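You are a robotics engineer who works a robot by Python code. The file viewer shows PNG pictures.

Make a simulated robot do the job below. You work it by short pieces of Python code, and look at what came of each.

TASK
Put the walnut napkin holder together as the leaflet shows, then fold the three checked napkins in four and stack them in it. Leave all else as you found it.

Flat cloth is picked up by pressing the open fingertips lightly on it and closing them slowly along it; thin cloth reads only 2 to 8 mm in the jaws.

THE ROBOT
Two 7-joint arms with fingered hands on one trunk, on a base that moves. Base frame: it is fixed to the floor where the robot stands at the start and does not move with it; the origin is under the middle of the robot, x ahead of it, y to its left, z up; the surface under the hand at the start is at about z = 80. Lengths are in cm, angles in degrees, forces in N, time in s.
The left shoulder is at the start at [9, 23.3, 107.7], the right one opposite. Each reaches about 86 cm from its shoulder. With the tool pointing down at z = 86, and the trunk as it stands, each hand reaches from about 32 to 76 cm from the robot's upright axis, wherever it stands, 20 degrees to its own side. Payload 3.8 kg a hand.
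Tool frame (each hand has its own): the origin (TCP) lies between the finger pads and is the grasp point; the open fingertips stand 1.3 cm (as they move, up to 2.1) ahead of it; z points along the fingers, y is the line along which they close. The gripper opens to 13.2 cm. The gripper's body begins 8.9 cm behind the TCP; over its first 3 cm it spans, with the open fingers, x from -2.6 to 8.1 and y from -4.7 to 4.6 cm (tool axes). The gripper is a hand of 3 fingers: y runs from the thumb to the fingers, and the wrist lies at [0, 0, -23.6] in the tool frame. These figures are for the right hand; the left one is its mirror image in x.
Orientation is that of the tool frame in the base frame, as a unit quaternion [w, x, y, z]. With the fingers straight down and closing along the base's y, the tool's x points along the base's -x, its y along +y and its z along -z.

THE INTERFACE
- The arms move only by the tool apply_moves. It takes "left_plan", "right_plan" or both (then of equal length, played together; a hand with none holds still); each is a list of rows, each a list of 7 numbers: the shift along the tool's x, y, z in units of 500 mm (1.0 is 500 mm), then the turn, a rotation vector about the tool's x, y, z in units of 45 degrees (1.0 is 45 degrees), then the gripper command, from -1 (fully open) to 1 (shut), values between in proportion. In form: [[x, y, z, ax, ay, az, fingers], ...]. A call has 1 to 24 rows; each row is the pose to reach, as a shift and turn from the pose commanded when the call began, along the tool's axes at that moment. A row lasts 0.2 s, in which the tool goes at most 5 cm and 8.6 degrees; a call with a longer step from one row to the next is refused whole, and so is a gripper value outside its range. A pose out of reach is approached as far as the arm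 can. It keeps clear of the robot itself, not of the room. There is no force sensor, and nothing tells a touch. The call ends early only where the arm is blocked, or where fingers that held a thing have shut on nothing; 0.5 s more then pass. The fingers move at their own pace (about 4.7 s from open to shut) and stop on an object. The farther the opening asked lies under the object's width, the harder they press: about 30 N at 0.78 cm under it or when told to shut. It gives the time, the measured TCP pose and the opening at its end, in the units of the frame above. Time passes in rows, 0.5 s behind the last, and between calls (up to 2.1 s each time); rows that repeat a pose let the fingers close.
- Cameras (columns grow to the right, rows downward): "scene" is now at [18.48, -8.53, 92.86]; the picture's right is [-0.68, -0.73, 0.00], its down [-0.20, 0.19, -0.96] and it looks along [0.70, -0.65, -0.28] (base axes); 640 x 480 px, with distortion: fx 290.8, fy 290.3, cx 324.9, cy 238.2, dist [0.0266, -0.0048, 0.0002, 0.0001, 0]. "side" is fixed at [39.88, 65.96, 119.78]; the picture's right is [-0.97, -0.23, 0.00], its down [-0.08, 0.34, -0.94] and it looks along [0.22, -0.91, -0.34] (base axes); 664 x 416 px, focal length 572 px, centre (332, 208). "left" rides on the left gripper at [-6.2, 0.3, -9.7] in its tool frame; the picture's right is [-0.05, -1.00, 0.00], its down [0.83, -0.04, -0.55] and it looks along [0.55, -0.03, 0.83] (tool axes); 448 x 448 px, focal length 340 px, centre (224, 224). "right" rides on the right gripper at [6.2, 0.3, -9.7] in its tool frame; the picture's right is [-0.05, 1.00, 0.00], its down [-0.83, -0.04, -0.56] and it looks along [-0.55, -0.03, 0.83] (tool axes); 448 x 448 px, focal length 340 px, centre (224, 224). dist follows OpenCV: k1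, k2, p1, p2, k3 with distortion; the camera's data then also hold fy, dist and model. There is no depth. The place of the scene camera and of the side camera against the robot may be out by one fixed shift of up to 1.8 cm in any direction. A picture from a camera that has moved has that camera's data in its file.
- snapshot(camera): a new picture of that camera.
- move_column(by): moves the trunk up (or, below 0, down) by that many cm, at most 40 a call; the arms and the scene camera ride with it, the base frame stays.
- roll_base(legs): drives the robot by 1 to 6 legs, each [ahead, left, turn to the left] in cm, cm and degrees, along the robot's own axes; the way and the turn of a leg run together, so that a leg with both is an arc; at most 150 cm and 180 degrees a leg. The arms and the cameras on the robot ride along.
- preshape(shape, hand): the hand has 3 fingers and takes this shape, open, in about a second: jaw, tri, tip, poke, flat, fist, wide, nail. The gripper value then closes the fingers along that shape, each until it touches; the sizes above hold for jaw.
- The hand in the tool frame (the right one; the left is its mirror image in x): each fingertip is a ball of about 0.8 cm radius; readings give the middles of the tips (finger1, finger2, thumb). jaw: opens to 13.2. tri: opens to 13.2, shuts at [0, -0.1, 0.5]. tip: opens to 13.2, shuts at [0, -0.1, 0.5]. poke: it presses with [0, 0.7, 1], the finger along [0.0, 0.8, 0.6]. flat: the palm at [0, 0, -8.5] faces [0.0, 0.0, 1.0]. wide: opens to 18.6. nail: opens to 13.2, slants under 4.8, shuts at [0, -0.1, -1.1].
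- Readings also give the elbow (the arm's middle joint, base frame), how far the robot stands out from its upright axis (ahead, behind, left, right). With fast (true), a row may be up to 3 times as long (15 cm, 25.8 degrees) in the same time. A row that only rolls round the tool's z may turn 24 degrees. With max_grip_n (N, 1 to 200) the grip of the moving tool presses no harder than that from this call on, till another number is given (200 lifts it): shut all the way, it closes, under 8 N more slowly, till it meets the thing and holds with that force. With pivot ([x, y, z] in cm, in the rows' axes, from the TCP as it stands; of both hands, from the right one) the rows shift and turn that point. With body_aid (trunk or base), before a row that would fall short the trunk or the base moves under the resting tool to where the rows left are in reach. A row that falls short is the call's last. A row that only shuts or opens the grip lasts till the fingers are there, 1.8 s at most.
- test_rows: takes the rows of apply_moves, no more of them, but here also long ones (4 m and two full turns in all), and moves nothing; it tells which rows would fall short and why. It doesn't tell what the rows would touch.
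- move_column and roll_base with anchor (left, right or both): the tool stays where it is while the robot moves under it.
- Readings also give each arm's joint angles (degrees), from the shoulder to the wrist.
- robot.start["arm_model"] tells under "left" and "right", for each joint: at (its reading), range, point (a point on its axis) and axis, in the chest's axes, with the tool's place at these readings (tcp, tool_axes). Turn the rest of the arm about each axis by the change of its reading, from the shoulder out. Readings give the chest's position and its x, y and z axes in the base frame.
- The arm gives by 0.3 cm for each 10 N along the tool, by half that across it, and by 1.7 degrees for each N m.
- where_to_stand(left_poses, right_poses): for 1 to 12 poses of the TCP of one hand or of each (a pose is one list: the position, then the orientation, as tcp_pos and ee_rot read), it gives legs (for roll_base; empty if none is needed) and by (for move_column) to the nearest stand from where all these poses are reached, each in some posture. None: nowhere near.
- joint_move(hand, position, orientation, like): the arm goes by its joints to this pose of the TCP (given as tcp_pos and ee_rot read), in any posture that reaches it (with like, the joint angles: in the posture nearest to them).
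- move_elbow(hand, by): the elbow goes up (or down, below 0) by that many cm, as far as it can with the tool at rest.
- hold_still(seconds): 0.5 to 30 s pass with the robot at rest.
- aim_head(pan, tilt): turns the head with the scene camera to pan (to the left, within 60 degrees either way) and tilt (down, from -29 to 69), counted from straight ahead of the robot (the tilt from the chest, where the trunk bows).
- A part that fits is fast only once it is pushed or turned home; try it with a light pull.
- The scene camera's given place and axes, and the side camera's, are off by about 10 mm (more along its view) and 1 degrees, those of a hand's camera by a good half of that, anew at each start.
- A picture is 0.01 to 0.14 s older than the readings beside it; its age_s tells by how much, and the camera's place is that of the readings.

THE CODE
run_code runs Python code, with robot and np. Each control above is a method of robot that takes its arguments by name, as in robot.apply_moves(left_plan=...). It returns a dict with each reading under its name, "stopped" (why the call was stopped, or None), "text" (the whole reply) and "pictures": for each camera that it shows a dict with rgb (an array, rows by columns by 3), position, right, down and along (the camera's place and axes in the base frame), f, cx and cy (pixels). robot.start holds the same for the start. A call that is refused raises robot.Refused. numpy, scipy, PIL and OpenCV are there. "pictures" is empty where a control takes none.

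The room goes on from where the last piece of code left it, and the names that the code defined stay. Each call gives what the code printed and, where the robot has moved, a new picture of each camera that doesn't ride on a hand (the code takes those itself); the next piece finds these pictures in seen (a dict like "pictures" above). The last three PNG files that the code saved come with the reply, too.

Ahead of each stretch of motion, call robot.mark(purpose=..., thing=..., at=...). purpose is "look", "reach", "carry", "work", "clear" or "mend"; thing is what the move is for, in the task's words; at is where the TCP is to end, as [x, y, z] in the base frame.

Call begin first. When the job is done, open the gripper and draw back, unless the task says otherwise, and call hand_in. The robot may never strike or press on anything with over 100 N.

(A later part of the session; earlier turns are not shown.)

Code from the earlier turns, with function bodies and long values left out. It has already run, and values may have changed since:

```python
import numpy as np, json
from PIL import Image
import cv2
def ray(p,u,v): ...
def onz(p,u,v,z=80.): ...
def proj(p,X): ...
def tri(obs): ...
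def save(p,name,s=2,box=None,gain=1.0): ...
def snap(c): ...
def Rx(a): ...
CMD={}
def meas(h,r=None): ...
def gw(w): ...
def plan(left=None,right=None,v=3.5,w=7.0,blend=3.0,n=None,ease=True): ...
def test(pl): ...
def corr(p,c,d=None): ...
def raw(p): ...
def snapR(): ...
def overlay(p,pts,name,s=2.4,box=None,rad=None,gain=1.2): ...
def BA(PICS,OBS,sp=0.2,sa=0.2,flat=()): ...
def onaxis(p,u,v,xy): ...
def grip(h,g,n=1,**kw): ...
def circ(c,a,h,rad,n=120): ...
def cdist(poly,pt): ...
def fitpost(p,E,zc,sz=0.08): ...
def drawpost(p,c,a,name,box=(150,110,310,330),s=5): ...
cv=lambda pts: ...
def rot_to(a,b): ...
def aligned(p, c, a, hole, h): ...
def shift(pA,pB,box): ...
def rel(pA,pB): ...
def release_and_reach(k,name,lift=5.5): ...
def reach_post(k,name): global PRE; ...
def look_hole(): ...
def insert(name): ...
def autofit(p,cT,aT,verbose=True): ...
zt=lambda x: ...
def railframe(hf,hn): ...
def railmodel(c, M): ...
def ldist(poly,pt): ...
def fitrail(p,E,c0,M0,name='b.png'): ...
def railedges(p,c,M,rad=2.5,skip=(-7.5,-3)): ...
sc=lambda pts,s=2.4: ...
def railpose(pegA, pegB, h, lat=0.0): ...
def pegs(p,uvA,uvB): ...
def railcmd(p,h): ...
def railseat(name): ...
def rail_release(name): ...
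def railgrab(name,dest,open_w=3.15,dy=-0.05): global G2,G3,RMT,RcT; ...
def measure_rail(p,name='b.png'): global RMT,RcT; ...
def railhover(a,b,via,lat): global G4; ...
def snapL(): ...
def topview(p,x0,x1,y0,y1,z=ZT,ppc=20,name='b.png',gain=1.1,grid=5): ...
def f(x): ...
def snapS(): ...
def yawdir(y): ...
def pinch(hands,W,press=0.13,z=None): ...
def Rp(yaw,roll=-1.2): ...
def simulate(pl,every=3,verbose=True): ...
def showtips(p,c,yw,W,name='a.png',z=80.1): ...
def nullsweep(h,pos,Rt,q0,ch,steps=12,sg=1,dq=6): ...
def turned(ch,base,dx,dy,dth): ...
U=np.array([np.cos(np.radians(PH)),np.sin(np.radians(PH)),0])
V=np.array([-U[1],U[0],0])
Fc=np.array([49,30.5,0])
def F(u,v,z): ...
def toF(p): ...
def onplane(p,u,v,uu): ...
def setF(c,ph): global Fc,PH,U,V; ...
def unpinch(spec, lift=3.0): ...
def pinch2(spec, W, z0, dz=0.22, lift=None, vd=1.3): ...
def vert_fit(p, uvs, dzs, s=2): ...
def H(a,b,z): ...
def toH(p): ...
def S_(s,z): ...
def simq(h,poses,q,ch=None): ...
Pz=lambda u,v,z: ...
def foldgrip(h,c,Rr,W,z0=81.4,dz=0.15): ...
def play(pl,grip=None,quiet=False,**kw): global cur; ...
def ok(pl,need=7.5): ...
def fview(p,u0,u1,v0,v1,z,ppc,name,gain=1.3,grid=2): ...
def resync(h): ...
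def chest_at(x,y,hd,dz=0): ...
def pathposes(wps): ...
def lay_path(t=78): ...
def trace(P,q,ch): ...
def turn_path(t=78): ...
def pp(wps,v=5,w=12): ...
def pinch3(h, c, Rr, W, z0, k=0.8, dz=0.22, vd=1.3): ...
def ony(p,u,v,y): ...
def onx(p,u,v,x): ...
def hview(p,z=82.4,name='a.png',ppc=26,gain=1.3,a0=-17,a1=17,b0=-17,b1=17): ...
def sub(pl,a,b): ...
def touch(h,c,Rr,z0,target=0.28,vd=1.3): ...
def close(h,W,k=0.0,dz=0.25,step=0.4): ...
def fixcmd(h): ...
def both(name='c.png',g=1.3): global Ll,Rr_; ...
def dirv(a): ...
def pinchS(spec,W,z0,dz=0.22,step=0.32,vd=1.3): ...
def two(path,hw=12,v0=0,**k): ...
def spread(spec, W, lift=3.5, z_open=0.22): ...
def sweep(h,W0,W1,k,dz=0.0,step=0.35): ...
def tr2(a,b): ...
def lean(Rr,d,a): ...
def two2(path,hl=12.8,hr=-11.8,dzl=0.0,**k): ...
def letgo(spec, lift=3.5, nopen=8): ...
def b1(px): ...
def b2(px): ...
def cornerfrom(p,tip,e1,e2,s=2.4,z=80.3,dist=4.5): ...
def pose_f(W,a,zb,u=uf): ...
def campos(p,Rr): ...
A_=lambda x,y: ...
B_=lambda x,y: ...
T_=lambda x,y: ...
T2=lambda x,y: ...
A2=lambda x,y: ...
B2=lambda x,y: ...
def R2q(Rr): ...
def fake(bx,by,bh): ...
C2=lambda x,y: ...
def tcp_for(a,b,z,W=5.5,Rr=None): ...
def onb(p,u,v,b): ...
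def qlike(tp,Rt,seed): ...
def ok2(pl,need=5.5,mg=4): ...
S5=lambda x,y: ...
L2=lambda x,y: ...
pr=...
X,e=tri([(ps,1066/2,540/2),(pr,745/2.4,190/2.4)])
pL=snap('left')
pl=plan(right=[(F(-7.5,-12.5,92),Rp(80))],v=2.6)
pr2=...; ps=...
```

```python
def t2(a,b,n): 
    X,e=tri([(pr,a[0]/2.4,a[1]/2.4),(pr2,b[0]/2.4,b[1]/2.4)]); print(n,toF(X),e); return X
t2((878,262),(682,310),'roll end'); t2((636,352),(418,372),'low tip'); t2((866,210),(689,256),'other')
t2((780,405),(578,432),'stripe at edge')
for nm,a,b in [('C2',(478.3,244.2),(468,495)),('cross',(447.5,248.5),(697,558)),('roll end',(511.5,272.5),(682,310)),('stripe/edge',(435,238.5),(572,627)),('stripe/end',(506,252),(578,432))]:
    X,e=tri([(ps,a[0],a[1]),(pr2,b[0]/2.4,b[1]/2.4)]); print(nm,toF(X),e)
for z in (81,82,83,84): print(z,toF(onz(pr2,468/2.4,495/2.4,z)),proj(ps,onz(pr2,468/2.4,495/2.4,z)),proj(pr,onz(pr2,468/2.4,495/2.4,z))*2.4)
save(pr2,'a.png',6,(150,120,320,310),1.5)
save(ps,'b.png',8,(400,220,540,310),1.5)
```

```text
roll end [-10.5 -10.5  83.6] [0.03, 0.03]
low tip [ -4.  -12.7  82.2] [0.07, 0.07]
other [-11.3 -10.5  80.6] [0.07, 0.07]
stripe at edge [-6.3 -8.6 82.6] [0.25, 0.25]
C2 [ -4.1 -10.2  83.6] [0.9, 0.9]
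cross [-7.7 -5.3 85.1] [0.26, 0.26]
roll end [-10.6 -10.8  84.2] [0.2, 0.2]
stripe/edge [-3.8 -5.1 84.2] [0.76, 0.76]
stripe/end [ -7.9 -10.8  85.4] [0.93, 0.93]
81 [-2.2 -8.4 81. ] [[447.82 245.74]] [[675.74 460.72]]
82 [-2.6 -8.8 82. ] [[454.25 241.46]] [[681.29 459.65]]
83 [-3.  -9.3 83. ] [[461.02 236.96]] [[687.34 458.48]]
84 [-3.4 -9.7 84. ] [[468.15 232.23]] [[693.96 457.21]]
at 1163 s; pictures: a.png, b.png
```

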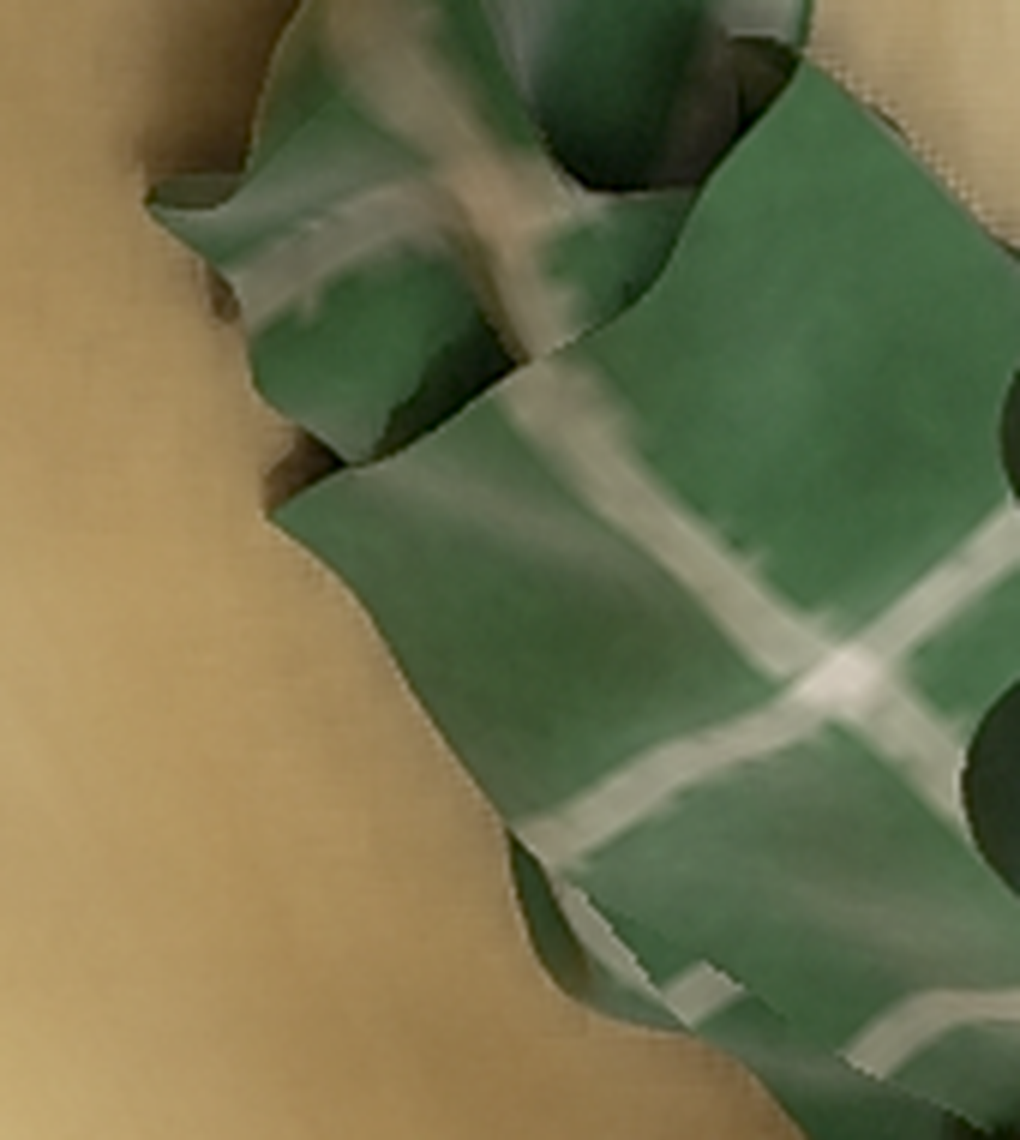

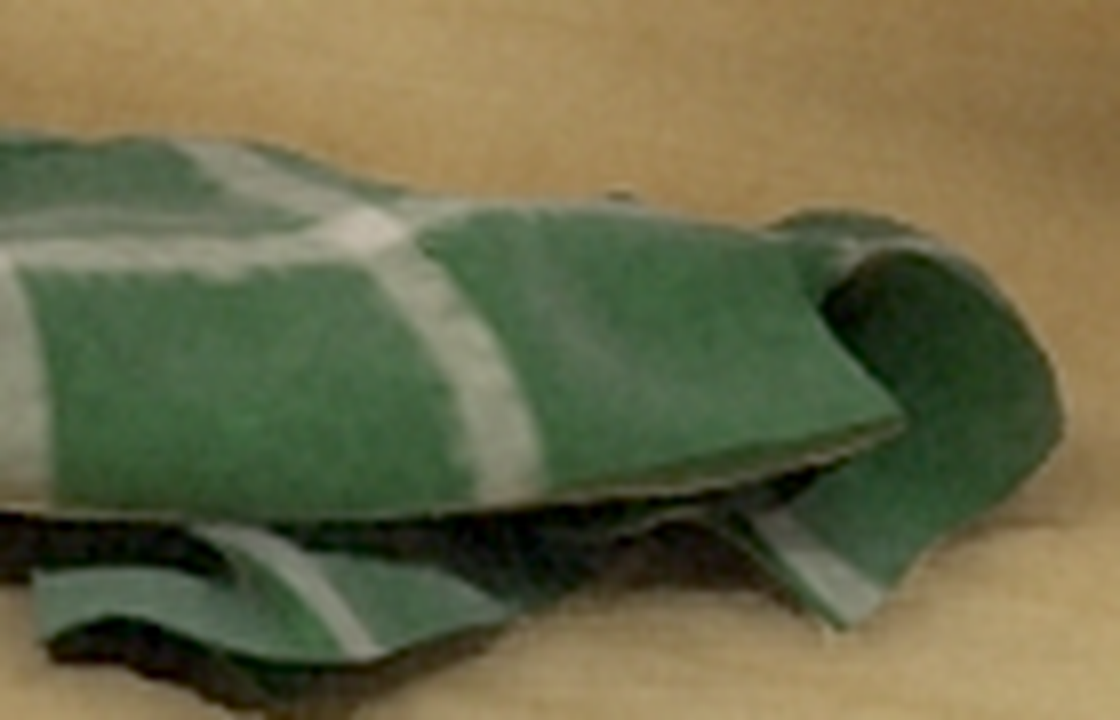

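```python
pl=plan(left=[(F(-1,9,89),lean(Rp(-20),20,8)),(F(5,11.5,89.5),lean(Rp(-20),20,20)),(F(7,12,86),lean(Rp(-20),20,22))],
        right=[(F(-3,-12,92),Rp(70))],v=2.2)
if ok2(pl):
    robot.mark(purpose='mend',thing='green napkin',at=list(F(7,12,86)))
    play(pl)
    pr=snap('right'); save(pr,'a.png',2.4,None,1.5); ps=snap('scene'); fview(ps,-20,14,-20,18,80.3,24,'b.png')
```

```text
left end q [  85.   39.  -87.   78. -113.   64.  -58.] elbow [ 22.  57. 117.] wrist [ 44.  39. 108.] min clear [40.7 22.9 22.8] margin 38 ik err 0.01
right end q [ 94.  40. -89.  70. -79.  77.  80.] elbow [ 36.  -7. 122.] wrist [ 53.  17. 116.] min clear [14.  15.3 18.7] margin 38 ik err 0.01
t=1168.0 left at [52.74 43.   86.02] err [-0.01  0.02  0.02] ang 0.26 w 0.65 q [85.0, 39.4, -87.1, 78.1, -113.2, 64.2, -58.0] elb [21.6, 56.89, 116.8]
t=1168.0 right at [52.99 16.9  92.87] err [ 0.06 -0.08  0.87] ang 0.3 w 6.4 q [94.8, 40.0, -88.4, 69.5, -78.5, 78.2, 79.6] elb [36.39, -7.09, 122.2]
at 1169 s; pictures: scene, side, a.png, b.png
```

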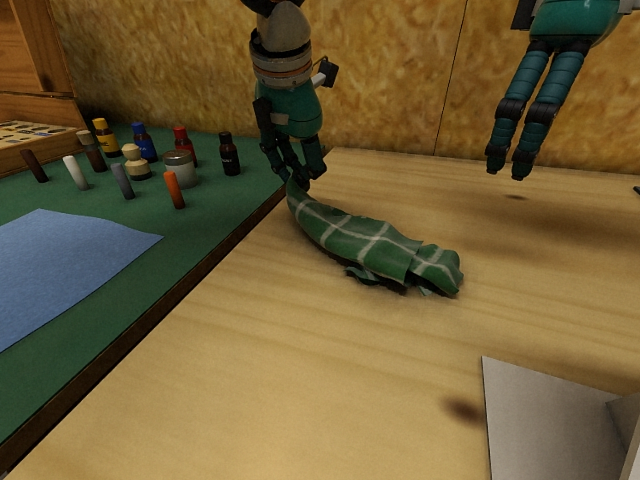

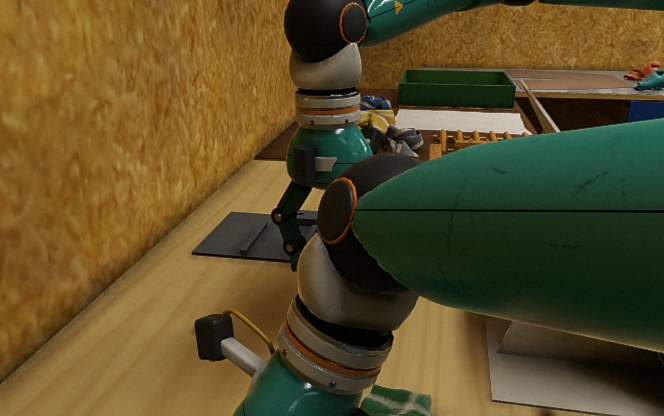

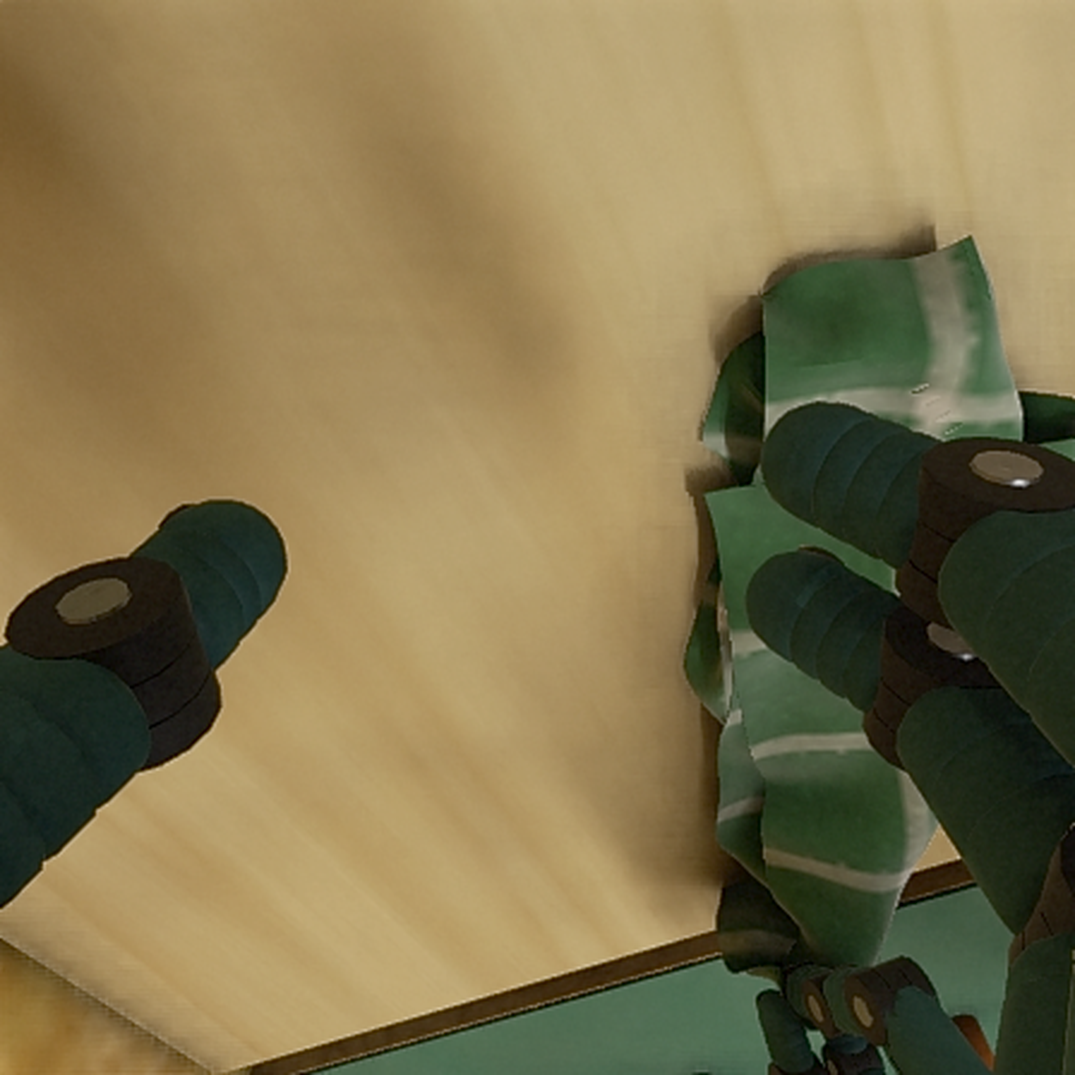

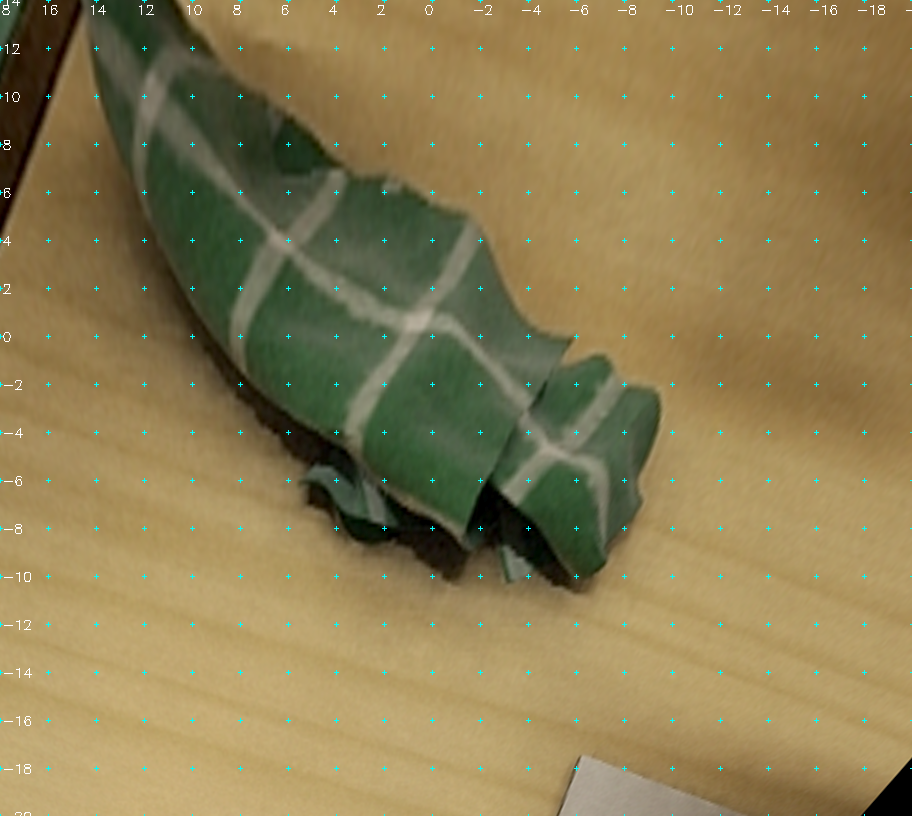

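```python
save(pr,'a.png',6,(270,80,448,240),1.5)
save(ps,'b.png',8,(335,215,475,315),1.6)
fview(pr,-14,4,-14,4,81.0,50,'c.png',1.5)
```

```text
at 1169 s; pictures: a.png, b.png, c.png
```

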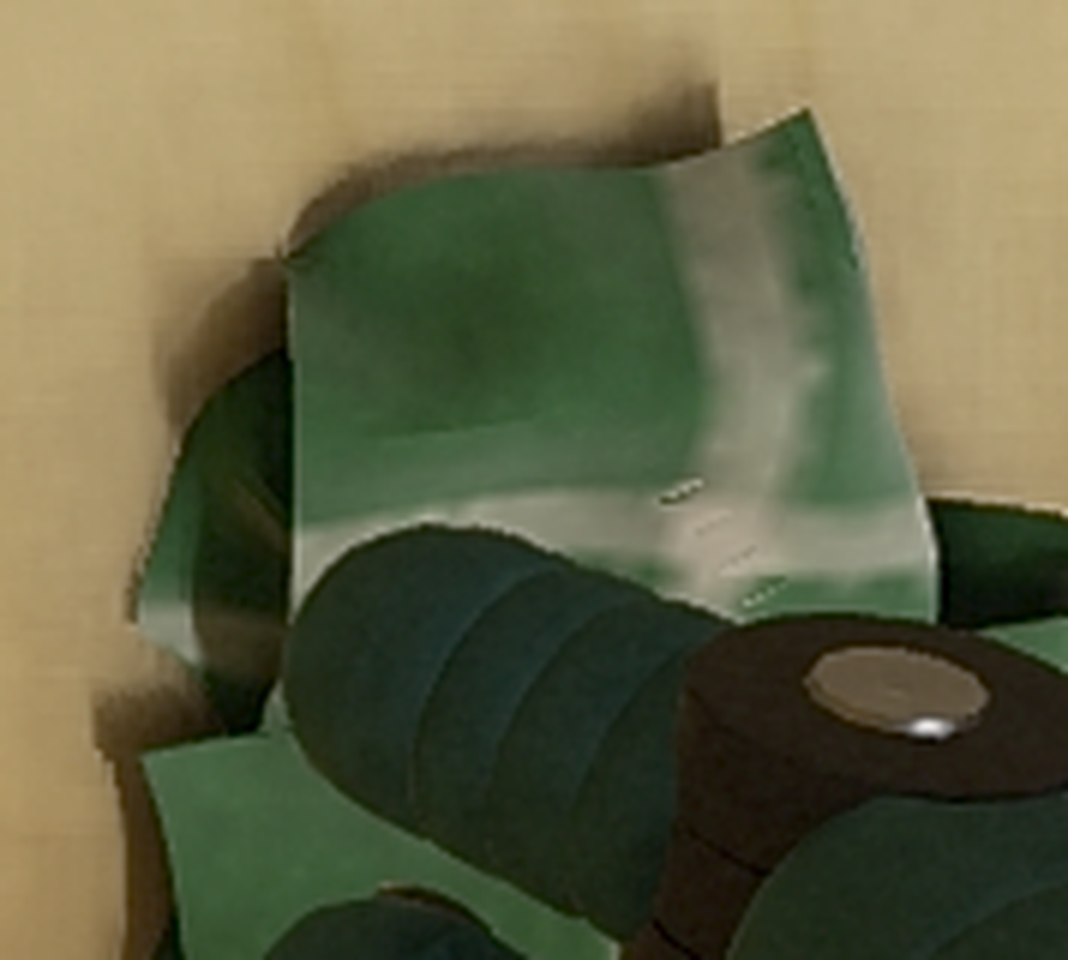

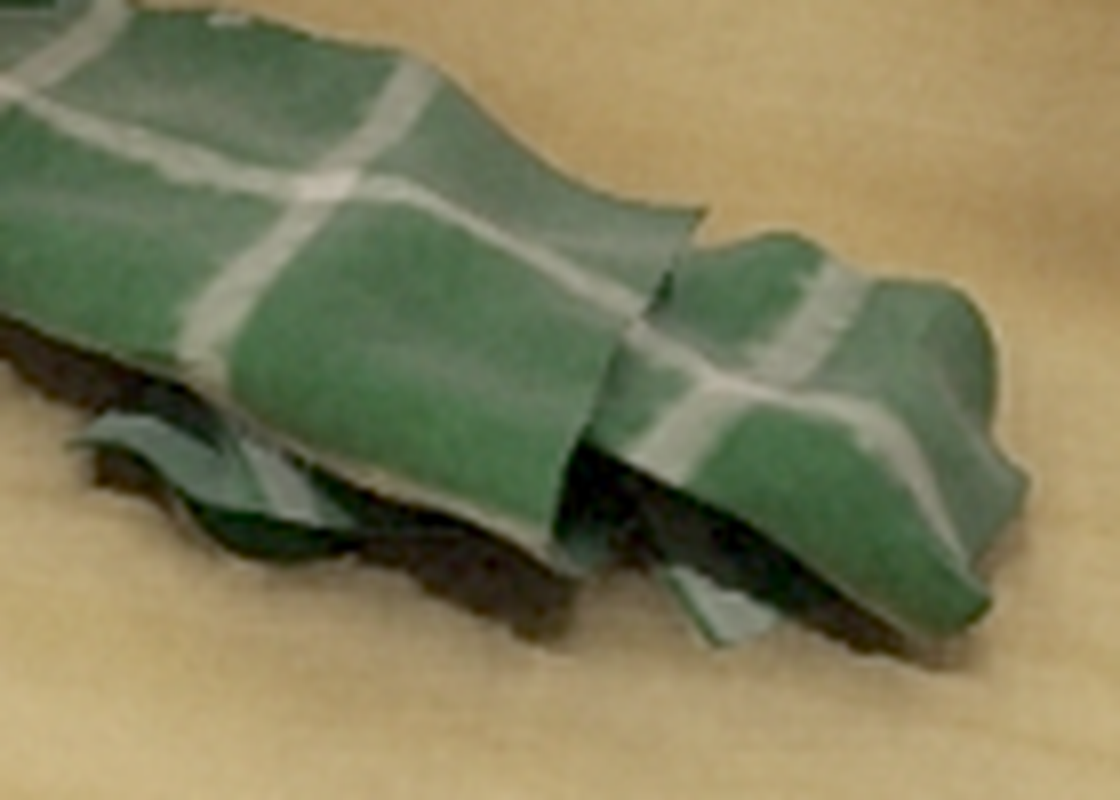

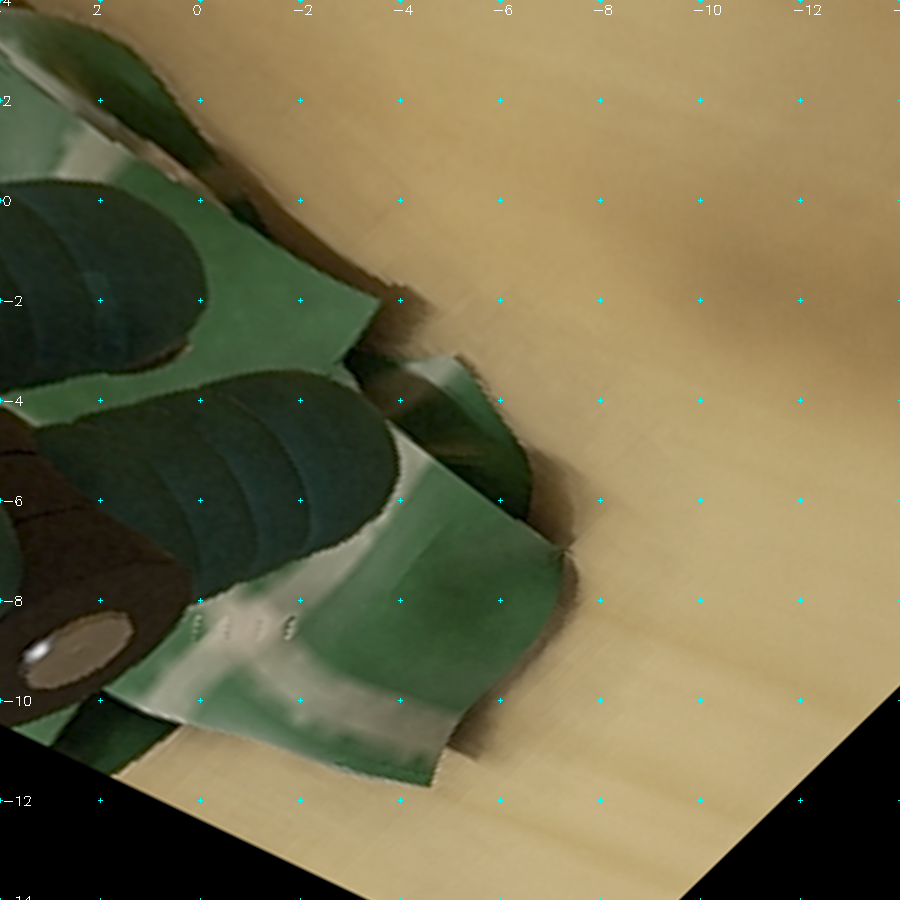

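```python
for yl in (-60,-80,-100):
    pl=plan(left=[(F(2,7,98),lean(Rp(-35),10,15)),(F(-5,2,110),lean(Rp((yl-20)/2-15),0,12)),(F(-8,0,116),lean(Rp(yl),0,14))],v=3.5)
    print(yl,ok2(pl))
for yr,ld,la in ((113,113,50),(100,100,50),(90,90,55),(80,80,55)):
    pl=plan(right=[(F(-6,-15,96),lean(Rp((yr+70)/2),ld,la/2)),(F(-8,-14,96),lean(Rp(yr),ld,la)),(F(-8,-3,95),lean(Rp(yr),ld,la))],v=3.5)
    print(yr,ld,la,ok2(pl))
print([ (j['range']) for j in robot.start['arm_model']['left']['joints']] if 'joints' in robot.start['arm_model']['left'] else robot.start['arm_model']['left'].keys())
```

```text
left end q [114.  37. -71.  86. -82.  92. -88.] elbow [ 22.  51. 133.] wrist [ 38.  26. 139.] min clear [41.8 26.2 18.6] margin 23 ik err 0.0
-60 True
left end q [ 114.   37.  -71.   86.  -82.   92. -108.] elbow [ 22.  51. 133.] wrist [ 37.  26. 139.] min clear [41.8 26.2 18.6] margin 23 ik err 0.0
-80 True
left end q [ 114.   38.  -71.   86.  -82.   92. -128.] elbow [ 22.  51. 133.] wrist [ 37.  26. 139.] min clear [41.8 26.2 18.6] margin 23 ik err 0.01
-100 True
right end q [ 71.  50. -65.  82. -53.  62.  20.] elbow [ 34. -17. 113.] wrist [ 52.   7. 110.] min clear [ 6.2  6.4 18.1] margin 39 ik err 0.0
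113 113 50 True
right end q [ 70.  56. -68.  94. -59.  47.  35.] elbow [ 33. -20. 114.] wrist [ 48.   6. 110.] min clear [ 7.   7.  16.4] margin 39 ik err 0.0
100 100 50 True
right end q [ 68.  60. -70. 102. -63.  33.  44.] elbow [ 32. -22. 114.] wrist [ 45.   4. 109.] min clear [ 6.7  6.  14.2] margin 40 ik err 0.0
90 90 55 True
right end q [ 74.  64. -80. 109. -82.  20.  72.] elbow [ 32. -23. 117.] wrist [ 42.   4. 109.] min clear [ 9.1  6.8 10.9] margin 35 ik err 0.01
80 80 55 True
dict_keys(['at', 'range', 'point', 'axis', 'slides', 'tcp', 'tool_axes'])
at 1172 s; pictures: scene, side
```

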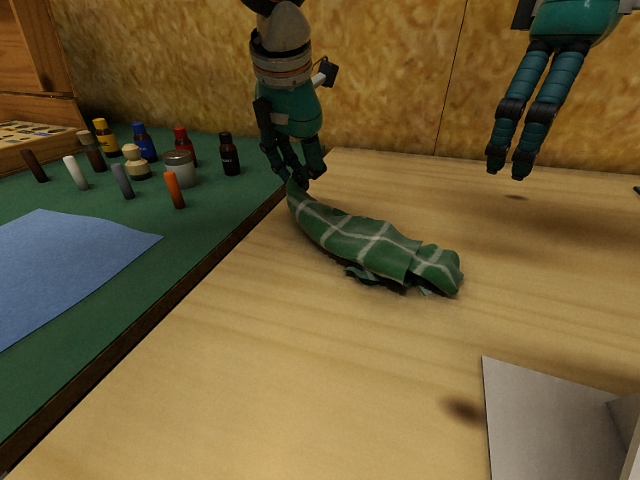

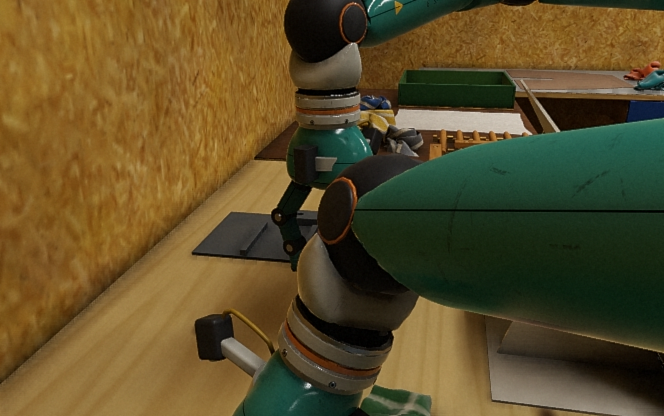

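```python
pl=plan(left=[(F(3,8,97),lean(Rp(-35),10,18)),(F(-4,4,110),lean(Rp(-62),0,15)),(F(-7,2,118.5),lean(Rp(-80),0,17))],
        right=[(F(-5,-15,96),lean(Rp(88),105,20)),(F(-7,-13,98),lean(Rp(105),105,42))],v=3.2)
if ok2(pl,need=7):
    robot.mark(purpose='mend',thing='green napkin',at=list(F(-7,2,118.5)))
    play(pl)
    robot.hold_still(seconds=1.0)
    pr=snap('right'); save(pr,'a.png',2.4,None,1.5); ps=snap('scene'); pS=snap('side'); save(pS,'b.png',2,None,1.3); save(ps,'c.png',2,None,1.3)
```

```text
left end q [ 116.   42.  -71.   88.  -82.   92. -110.] elbow [ 20.  53. 134.] wrist [ 36.  28. 141.] min clear [41.8 26.3 20.9] margin 23 ik err 0.0
right end q [ 74.  61. -65.  82. -55.  66.  24.] elbow [ 33. -21. 117.] wrist [ 54.  -1. 116.] min clear [10.  10.  20.5] margin 39 ik err 0.0
t=1178.1 left at [ 43.69  28.38 118.5 ] err [-0.09  0.07  0.  ] ang 0.16 w 0.62 q [115.3, 41.9, -70.5, 88.7, -82.4, 91.7, -109.4] elb [20.4, 52.79, 134.4]
t=1178.1 right at [49.78 14.43 98.91] err [ 0.14 -0.07  0.91] ang 0.39 w 6.42 q [74.6, 61.1, -64.4, 82.0, -54.7, 67.6, 25.0] elb [32.49, -21.09, 117.69]
at 1180 s; pictures: scene, side, a.png, b.png, c.png
```

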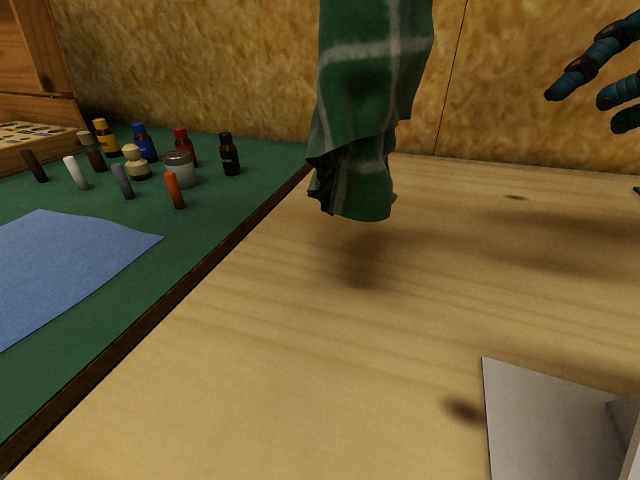

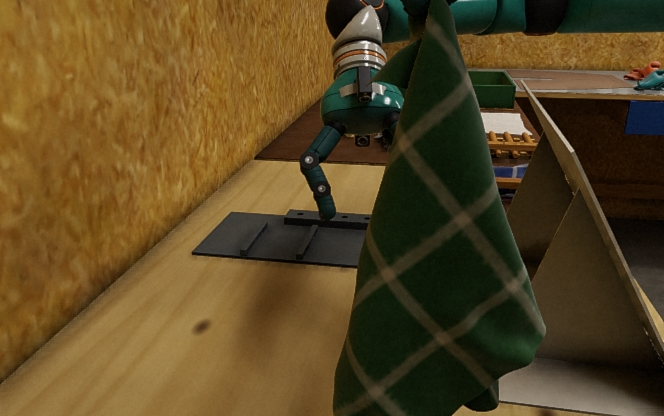

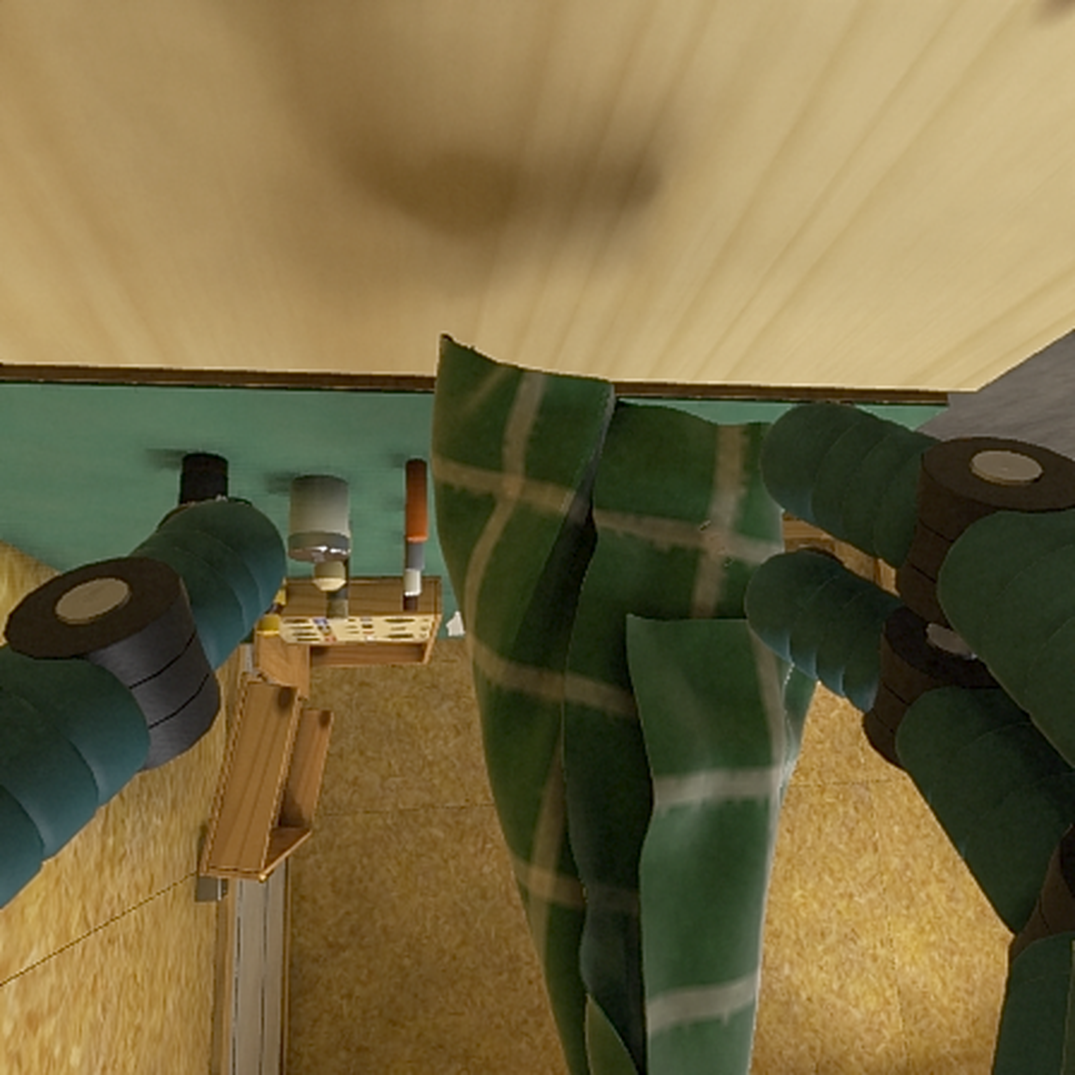

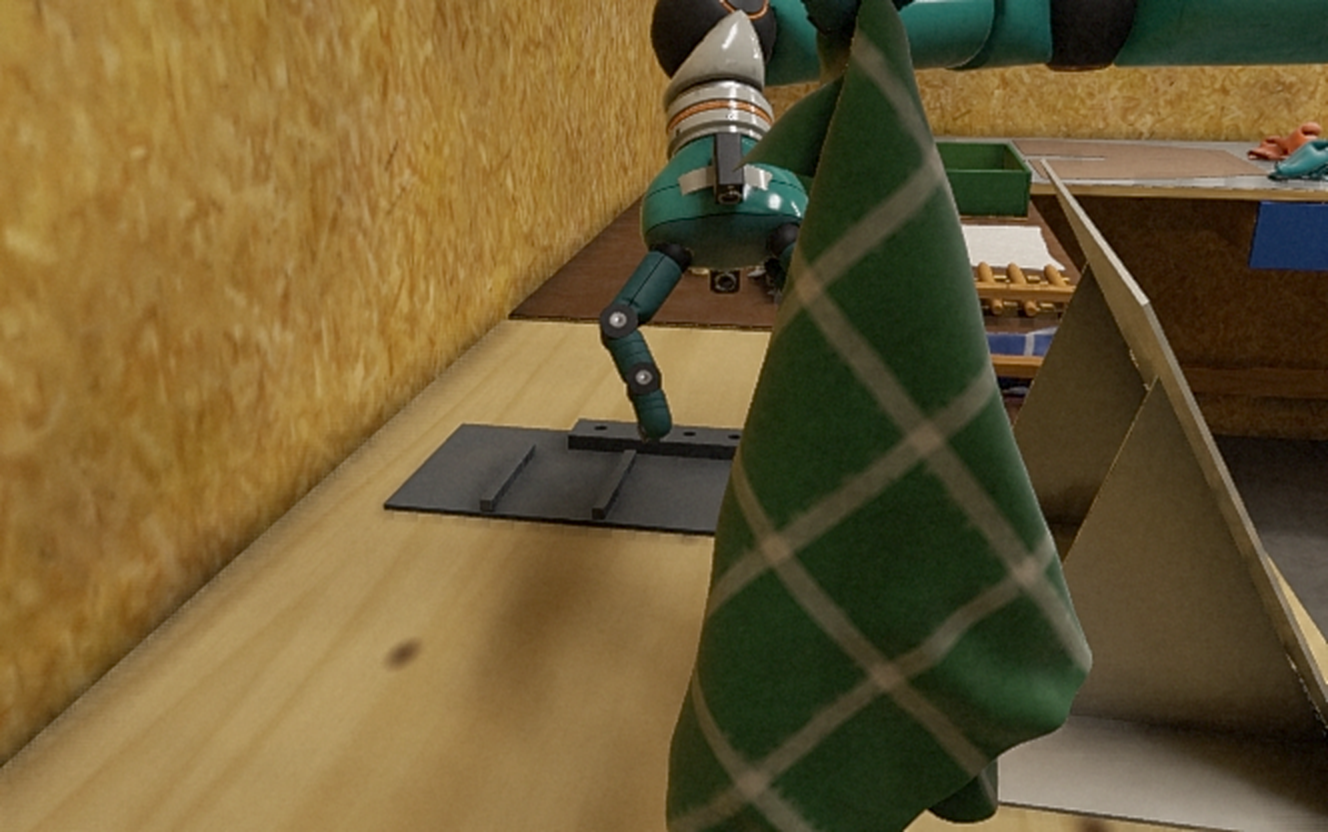

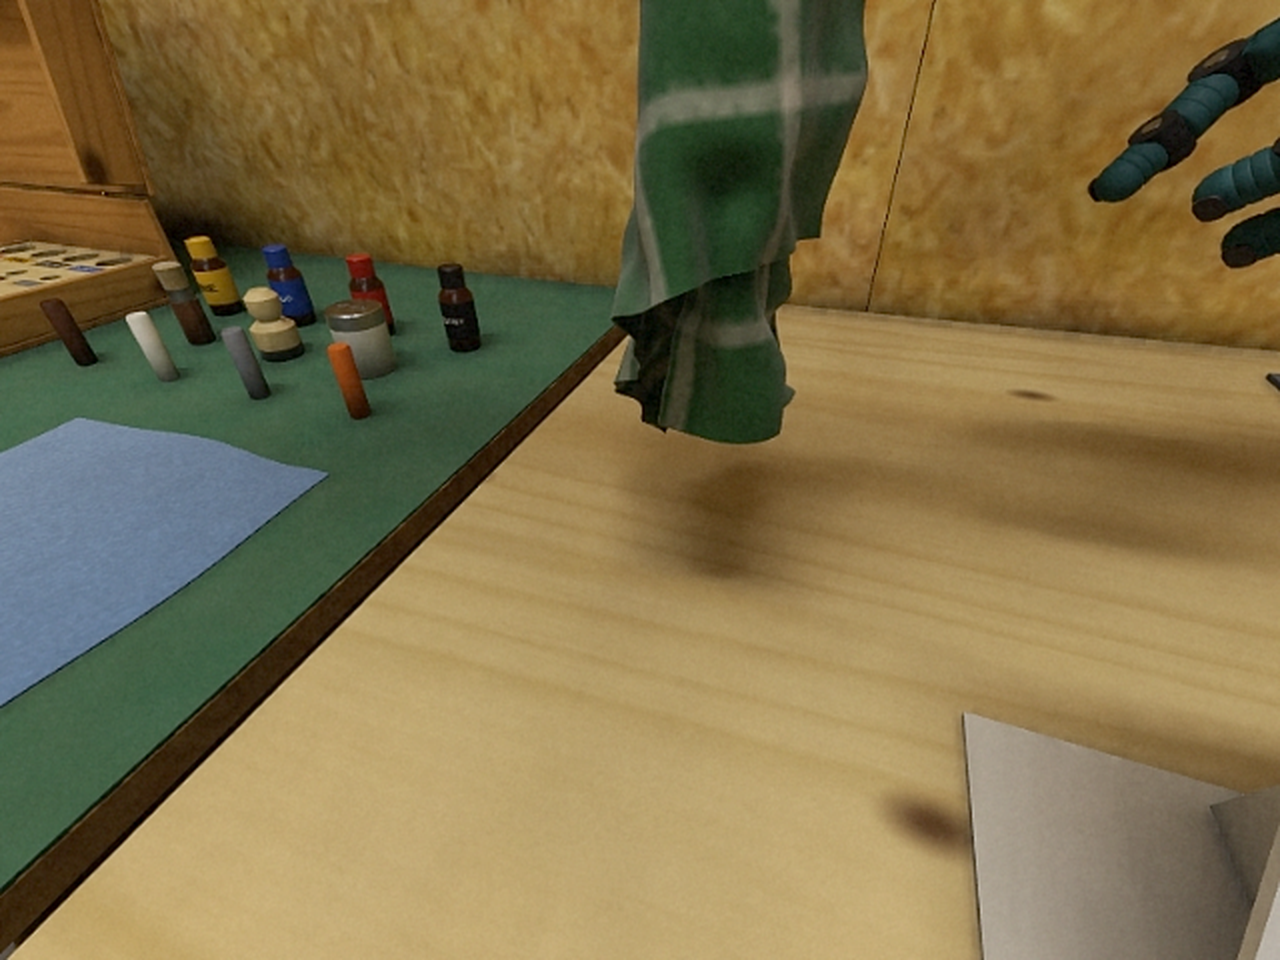

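```python
for nm,a,b in [('C2',(820,238),(628,617)),('stripe/edge',(866,85),(655,795)),('cross',(790,95),(778,780)),('stripe/end',(778,262),(757,620)),('C4?',(795,395),(618,400)),('lower stripe/edge',(772,330),(594,515)),('lower cross',(690,335),(722,545))]:
    X,e=tri([(ps,a[0]/2,a[1]/2),(pr,b[0]/2.4,b[1]/2.4)]); print(nm,toF(X),e)
save(ps,'a.png',5,(290,0,450,230),1.5)
pL=snap('left'); save(pL,'b.png',2.4,None,1.4)
```

```text
C2 [-7.4  0.8 98.2] [0.05, 0.05]
stripe/edge [ -7.8   0.2 103.4] [0.07, 0.07]
cross [-11.6   3.6 103.3] [0.08, 0.08]
stripe/end [-11.5   3.3  98.4] [0.01, 0.01]
C4? [-7.7  0.8 91.1] [0.02, 0.02]
lower stripe/edge [-6.6  2.2 94.3] [0.32, 0.32]
lower cross [-10.8   6.2  95.3] [0.16, 0.16]
at 1183 s; pictures: a.png, b.png
```

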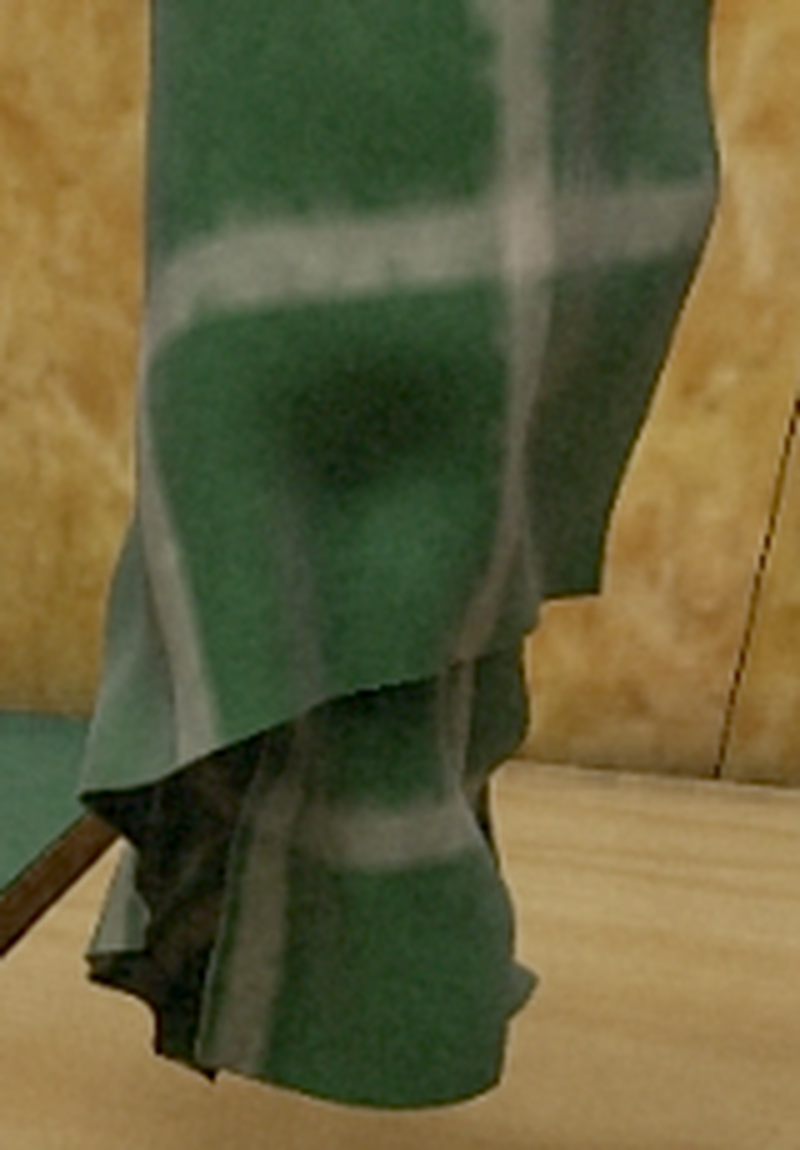

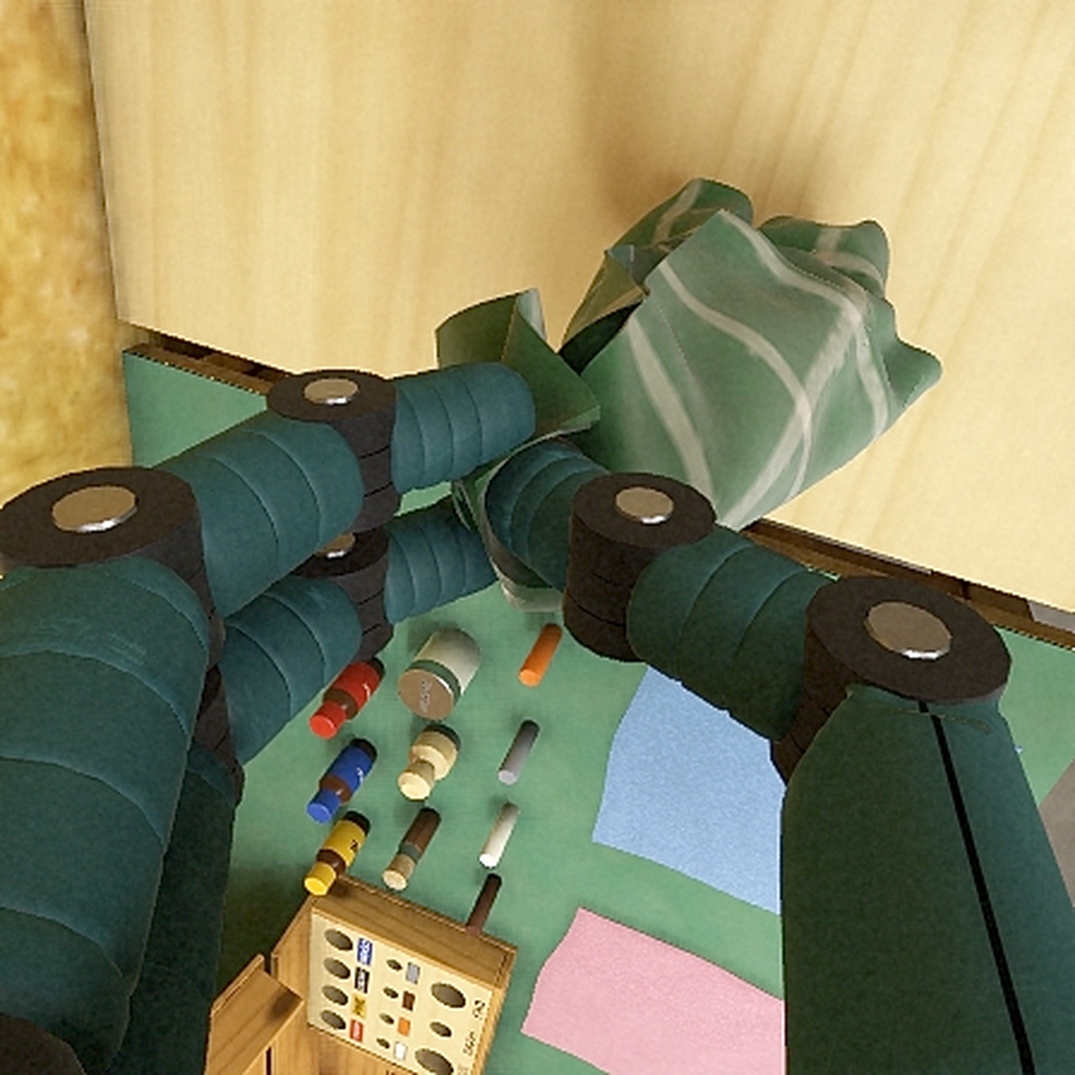

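```python
def epi(pa,pts,pb,box,s,name,vs,axis=1,gain=1.6):
    im=pb['rgb'][box[1]:box[3],box[0]:box[2]]; im=np.clip(255*(im/255.)**(1/gain),0,255).astype(np.uint8)
    im=np.array(Image.fromarray(im).resize((im.shape[1]*s,im.shape[0]*s),Image.LANCZOS))
    cols=[(255,0,0),(255,255,0),(0,255,255),(255,0,255),(255,255,255),(0,128,255),(255,128,0)]
    for k,(x,y) in enumerate(pts):
        o,d=ray(pa,x,y); ax=V if axis==1 else U
        for v in vs:
            t=(v-(o-Fc)@ax)/(d@ax); X=o+t*d; q=proj(pb,X)[0]; c=(int((q[0]+0.5-box[0])*s),int((q[1]+0.5-box[1])*s))
            cv2.circle(im,c,3,cols[k%7],-1); cv2.putText(im,str(v),(c[0]+3,c[1]-3),0,0.4,cols[k%7],1)
        print(k,[tuple(toF(o+((v-(o-Fc)@ax)/(d@ax))*d)) for v in (vs[0],vs[len(vs)//2],vs[-1])])
    Image.fromarray(im).save(name)
pr=snap('right'); ps=snap('scene')
save(pr,'b.png',6,(170,130,350,290),1.8)
epi(pr,[(618/2.4,400/2.4),(660/2.4,405/2.4),(735/2.4,425/2.4),(594/2.4,515/2.4),(722/2.4,545/2.4),(610/2.4,383/2.4),(445/2.4,335/2.4)],ps,(295,120,425,235),9,'a.png',list(range(-1,13)))
```

```text
0 [(np.float64(-7.8), np.float64(-1.0), np.float64(91.9)), (np.float64(-7.5), np.float64(6.0), np.float64(88.9)), (np.float64(-7.3), np.float64(12.0), np.float64(86.3))]
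1 [(np.float64(-9.0), np.float64(-1.0), np.float64(92.3)), (np.float64(-9.1), np.float64(6.0), np.float64(89.3)), (np.float64(-9.2), np.float64(12.0), np.float64(86.8))]
2 [(np.float64(-11.1), np.float64(-1.0), np.float64(93.2)), (np.float64(-11.8), np.float64(6.0), np.float64(90.5)), (np.float64(-12.5), np.float64(12.0), np.float64(88.2))]
3 [(np.float64(-6.8), np.float64(-1.0), np.float64(95.5)), (np.float64(-6.2), np.float64(6.0), np.float64(93.5)), (np.float64(-5.7), np.float64(12.0), np.float64(91.8))]
4 [(np.float64(-10.3), np.float64(-1.0), np.float64(96.7)), (np.float64(-10.9), np.float64(6.0), np.float64(95.1)), (np.float64(-11.3), np.float64(12.0), np.float64(93.8))]
5 [(np.float64(-7.6), np.float64(-1.0), np.float64(91.4)), (np.float64(-7.2), np.float64(6.0), np.float64(88.1)), (np.float64(-7.0), np.float64(12.0), np.float64(85.4))]
6 [(np.float64(-2.4), np.float64(-1.0), np.float64(89.0)), (np.float64(-0.5), np.float64(6.0), np.float64(85.1)), (np.float64(1.1), np.float64(12.0), np.float64(81.7))]
at 1185 s; pictures: b.png, a.png
```

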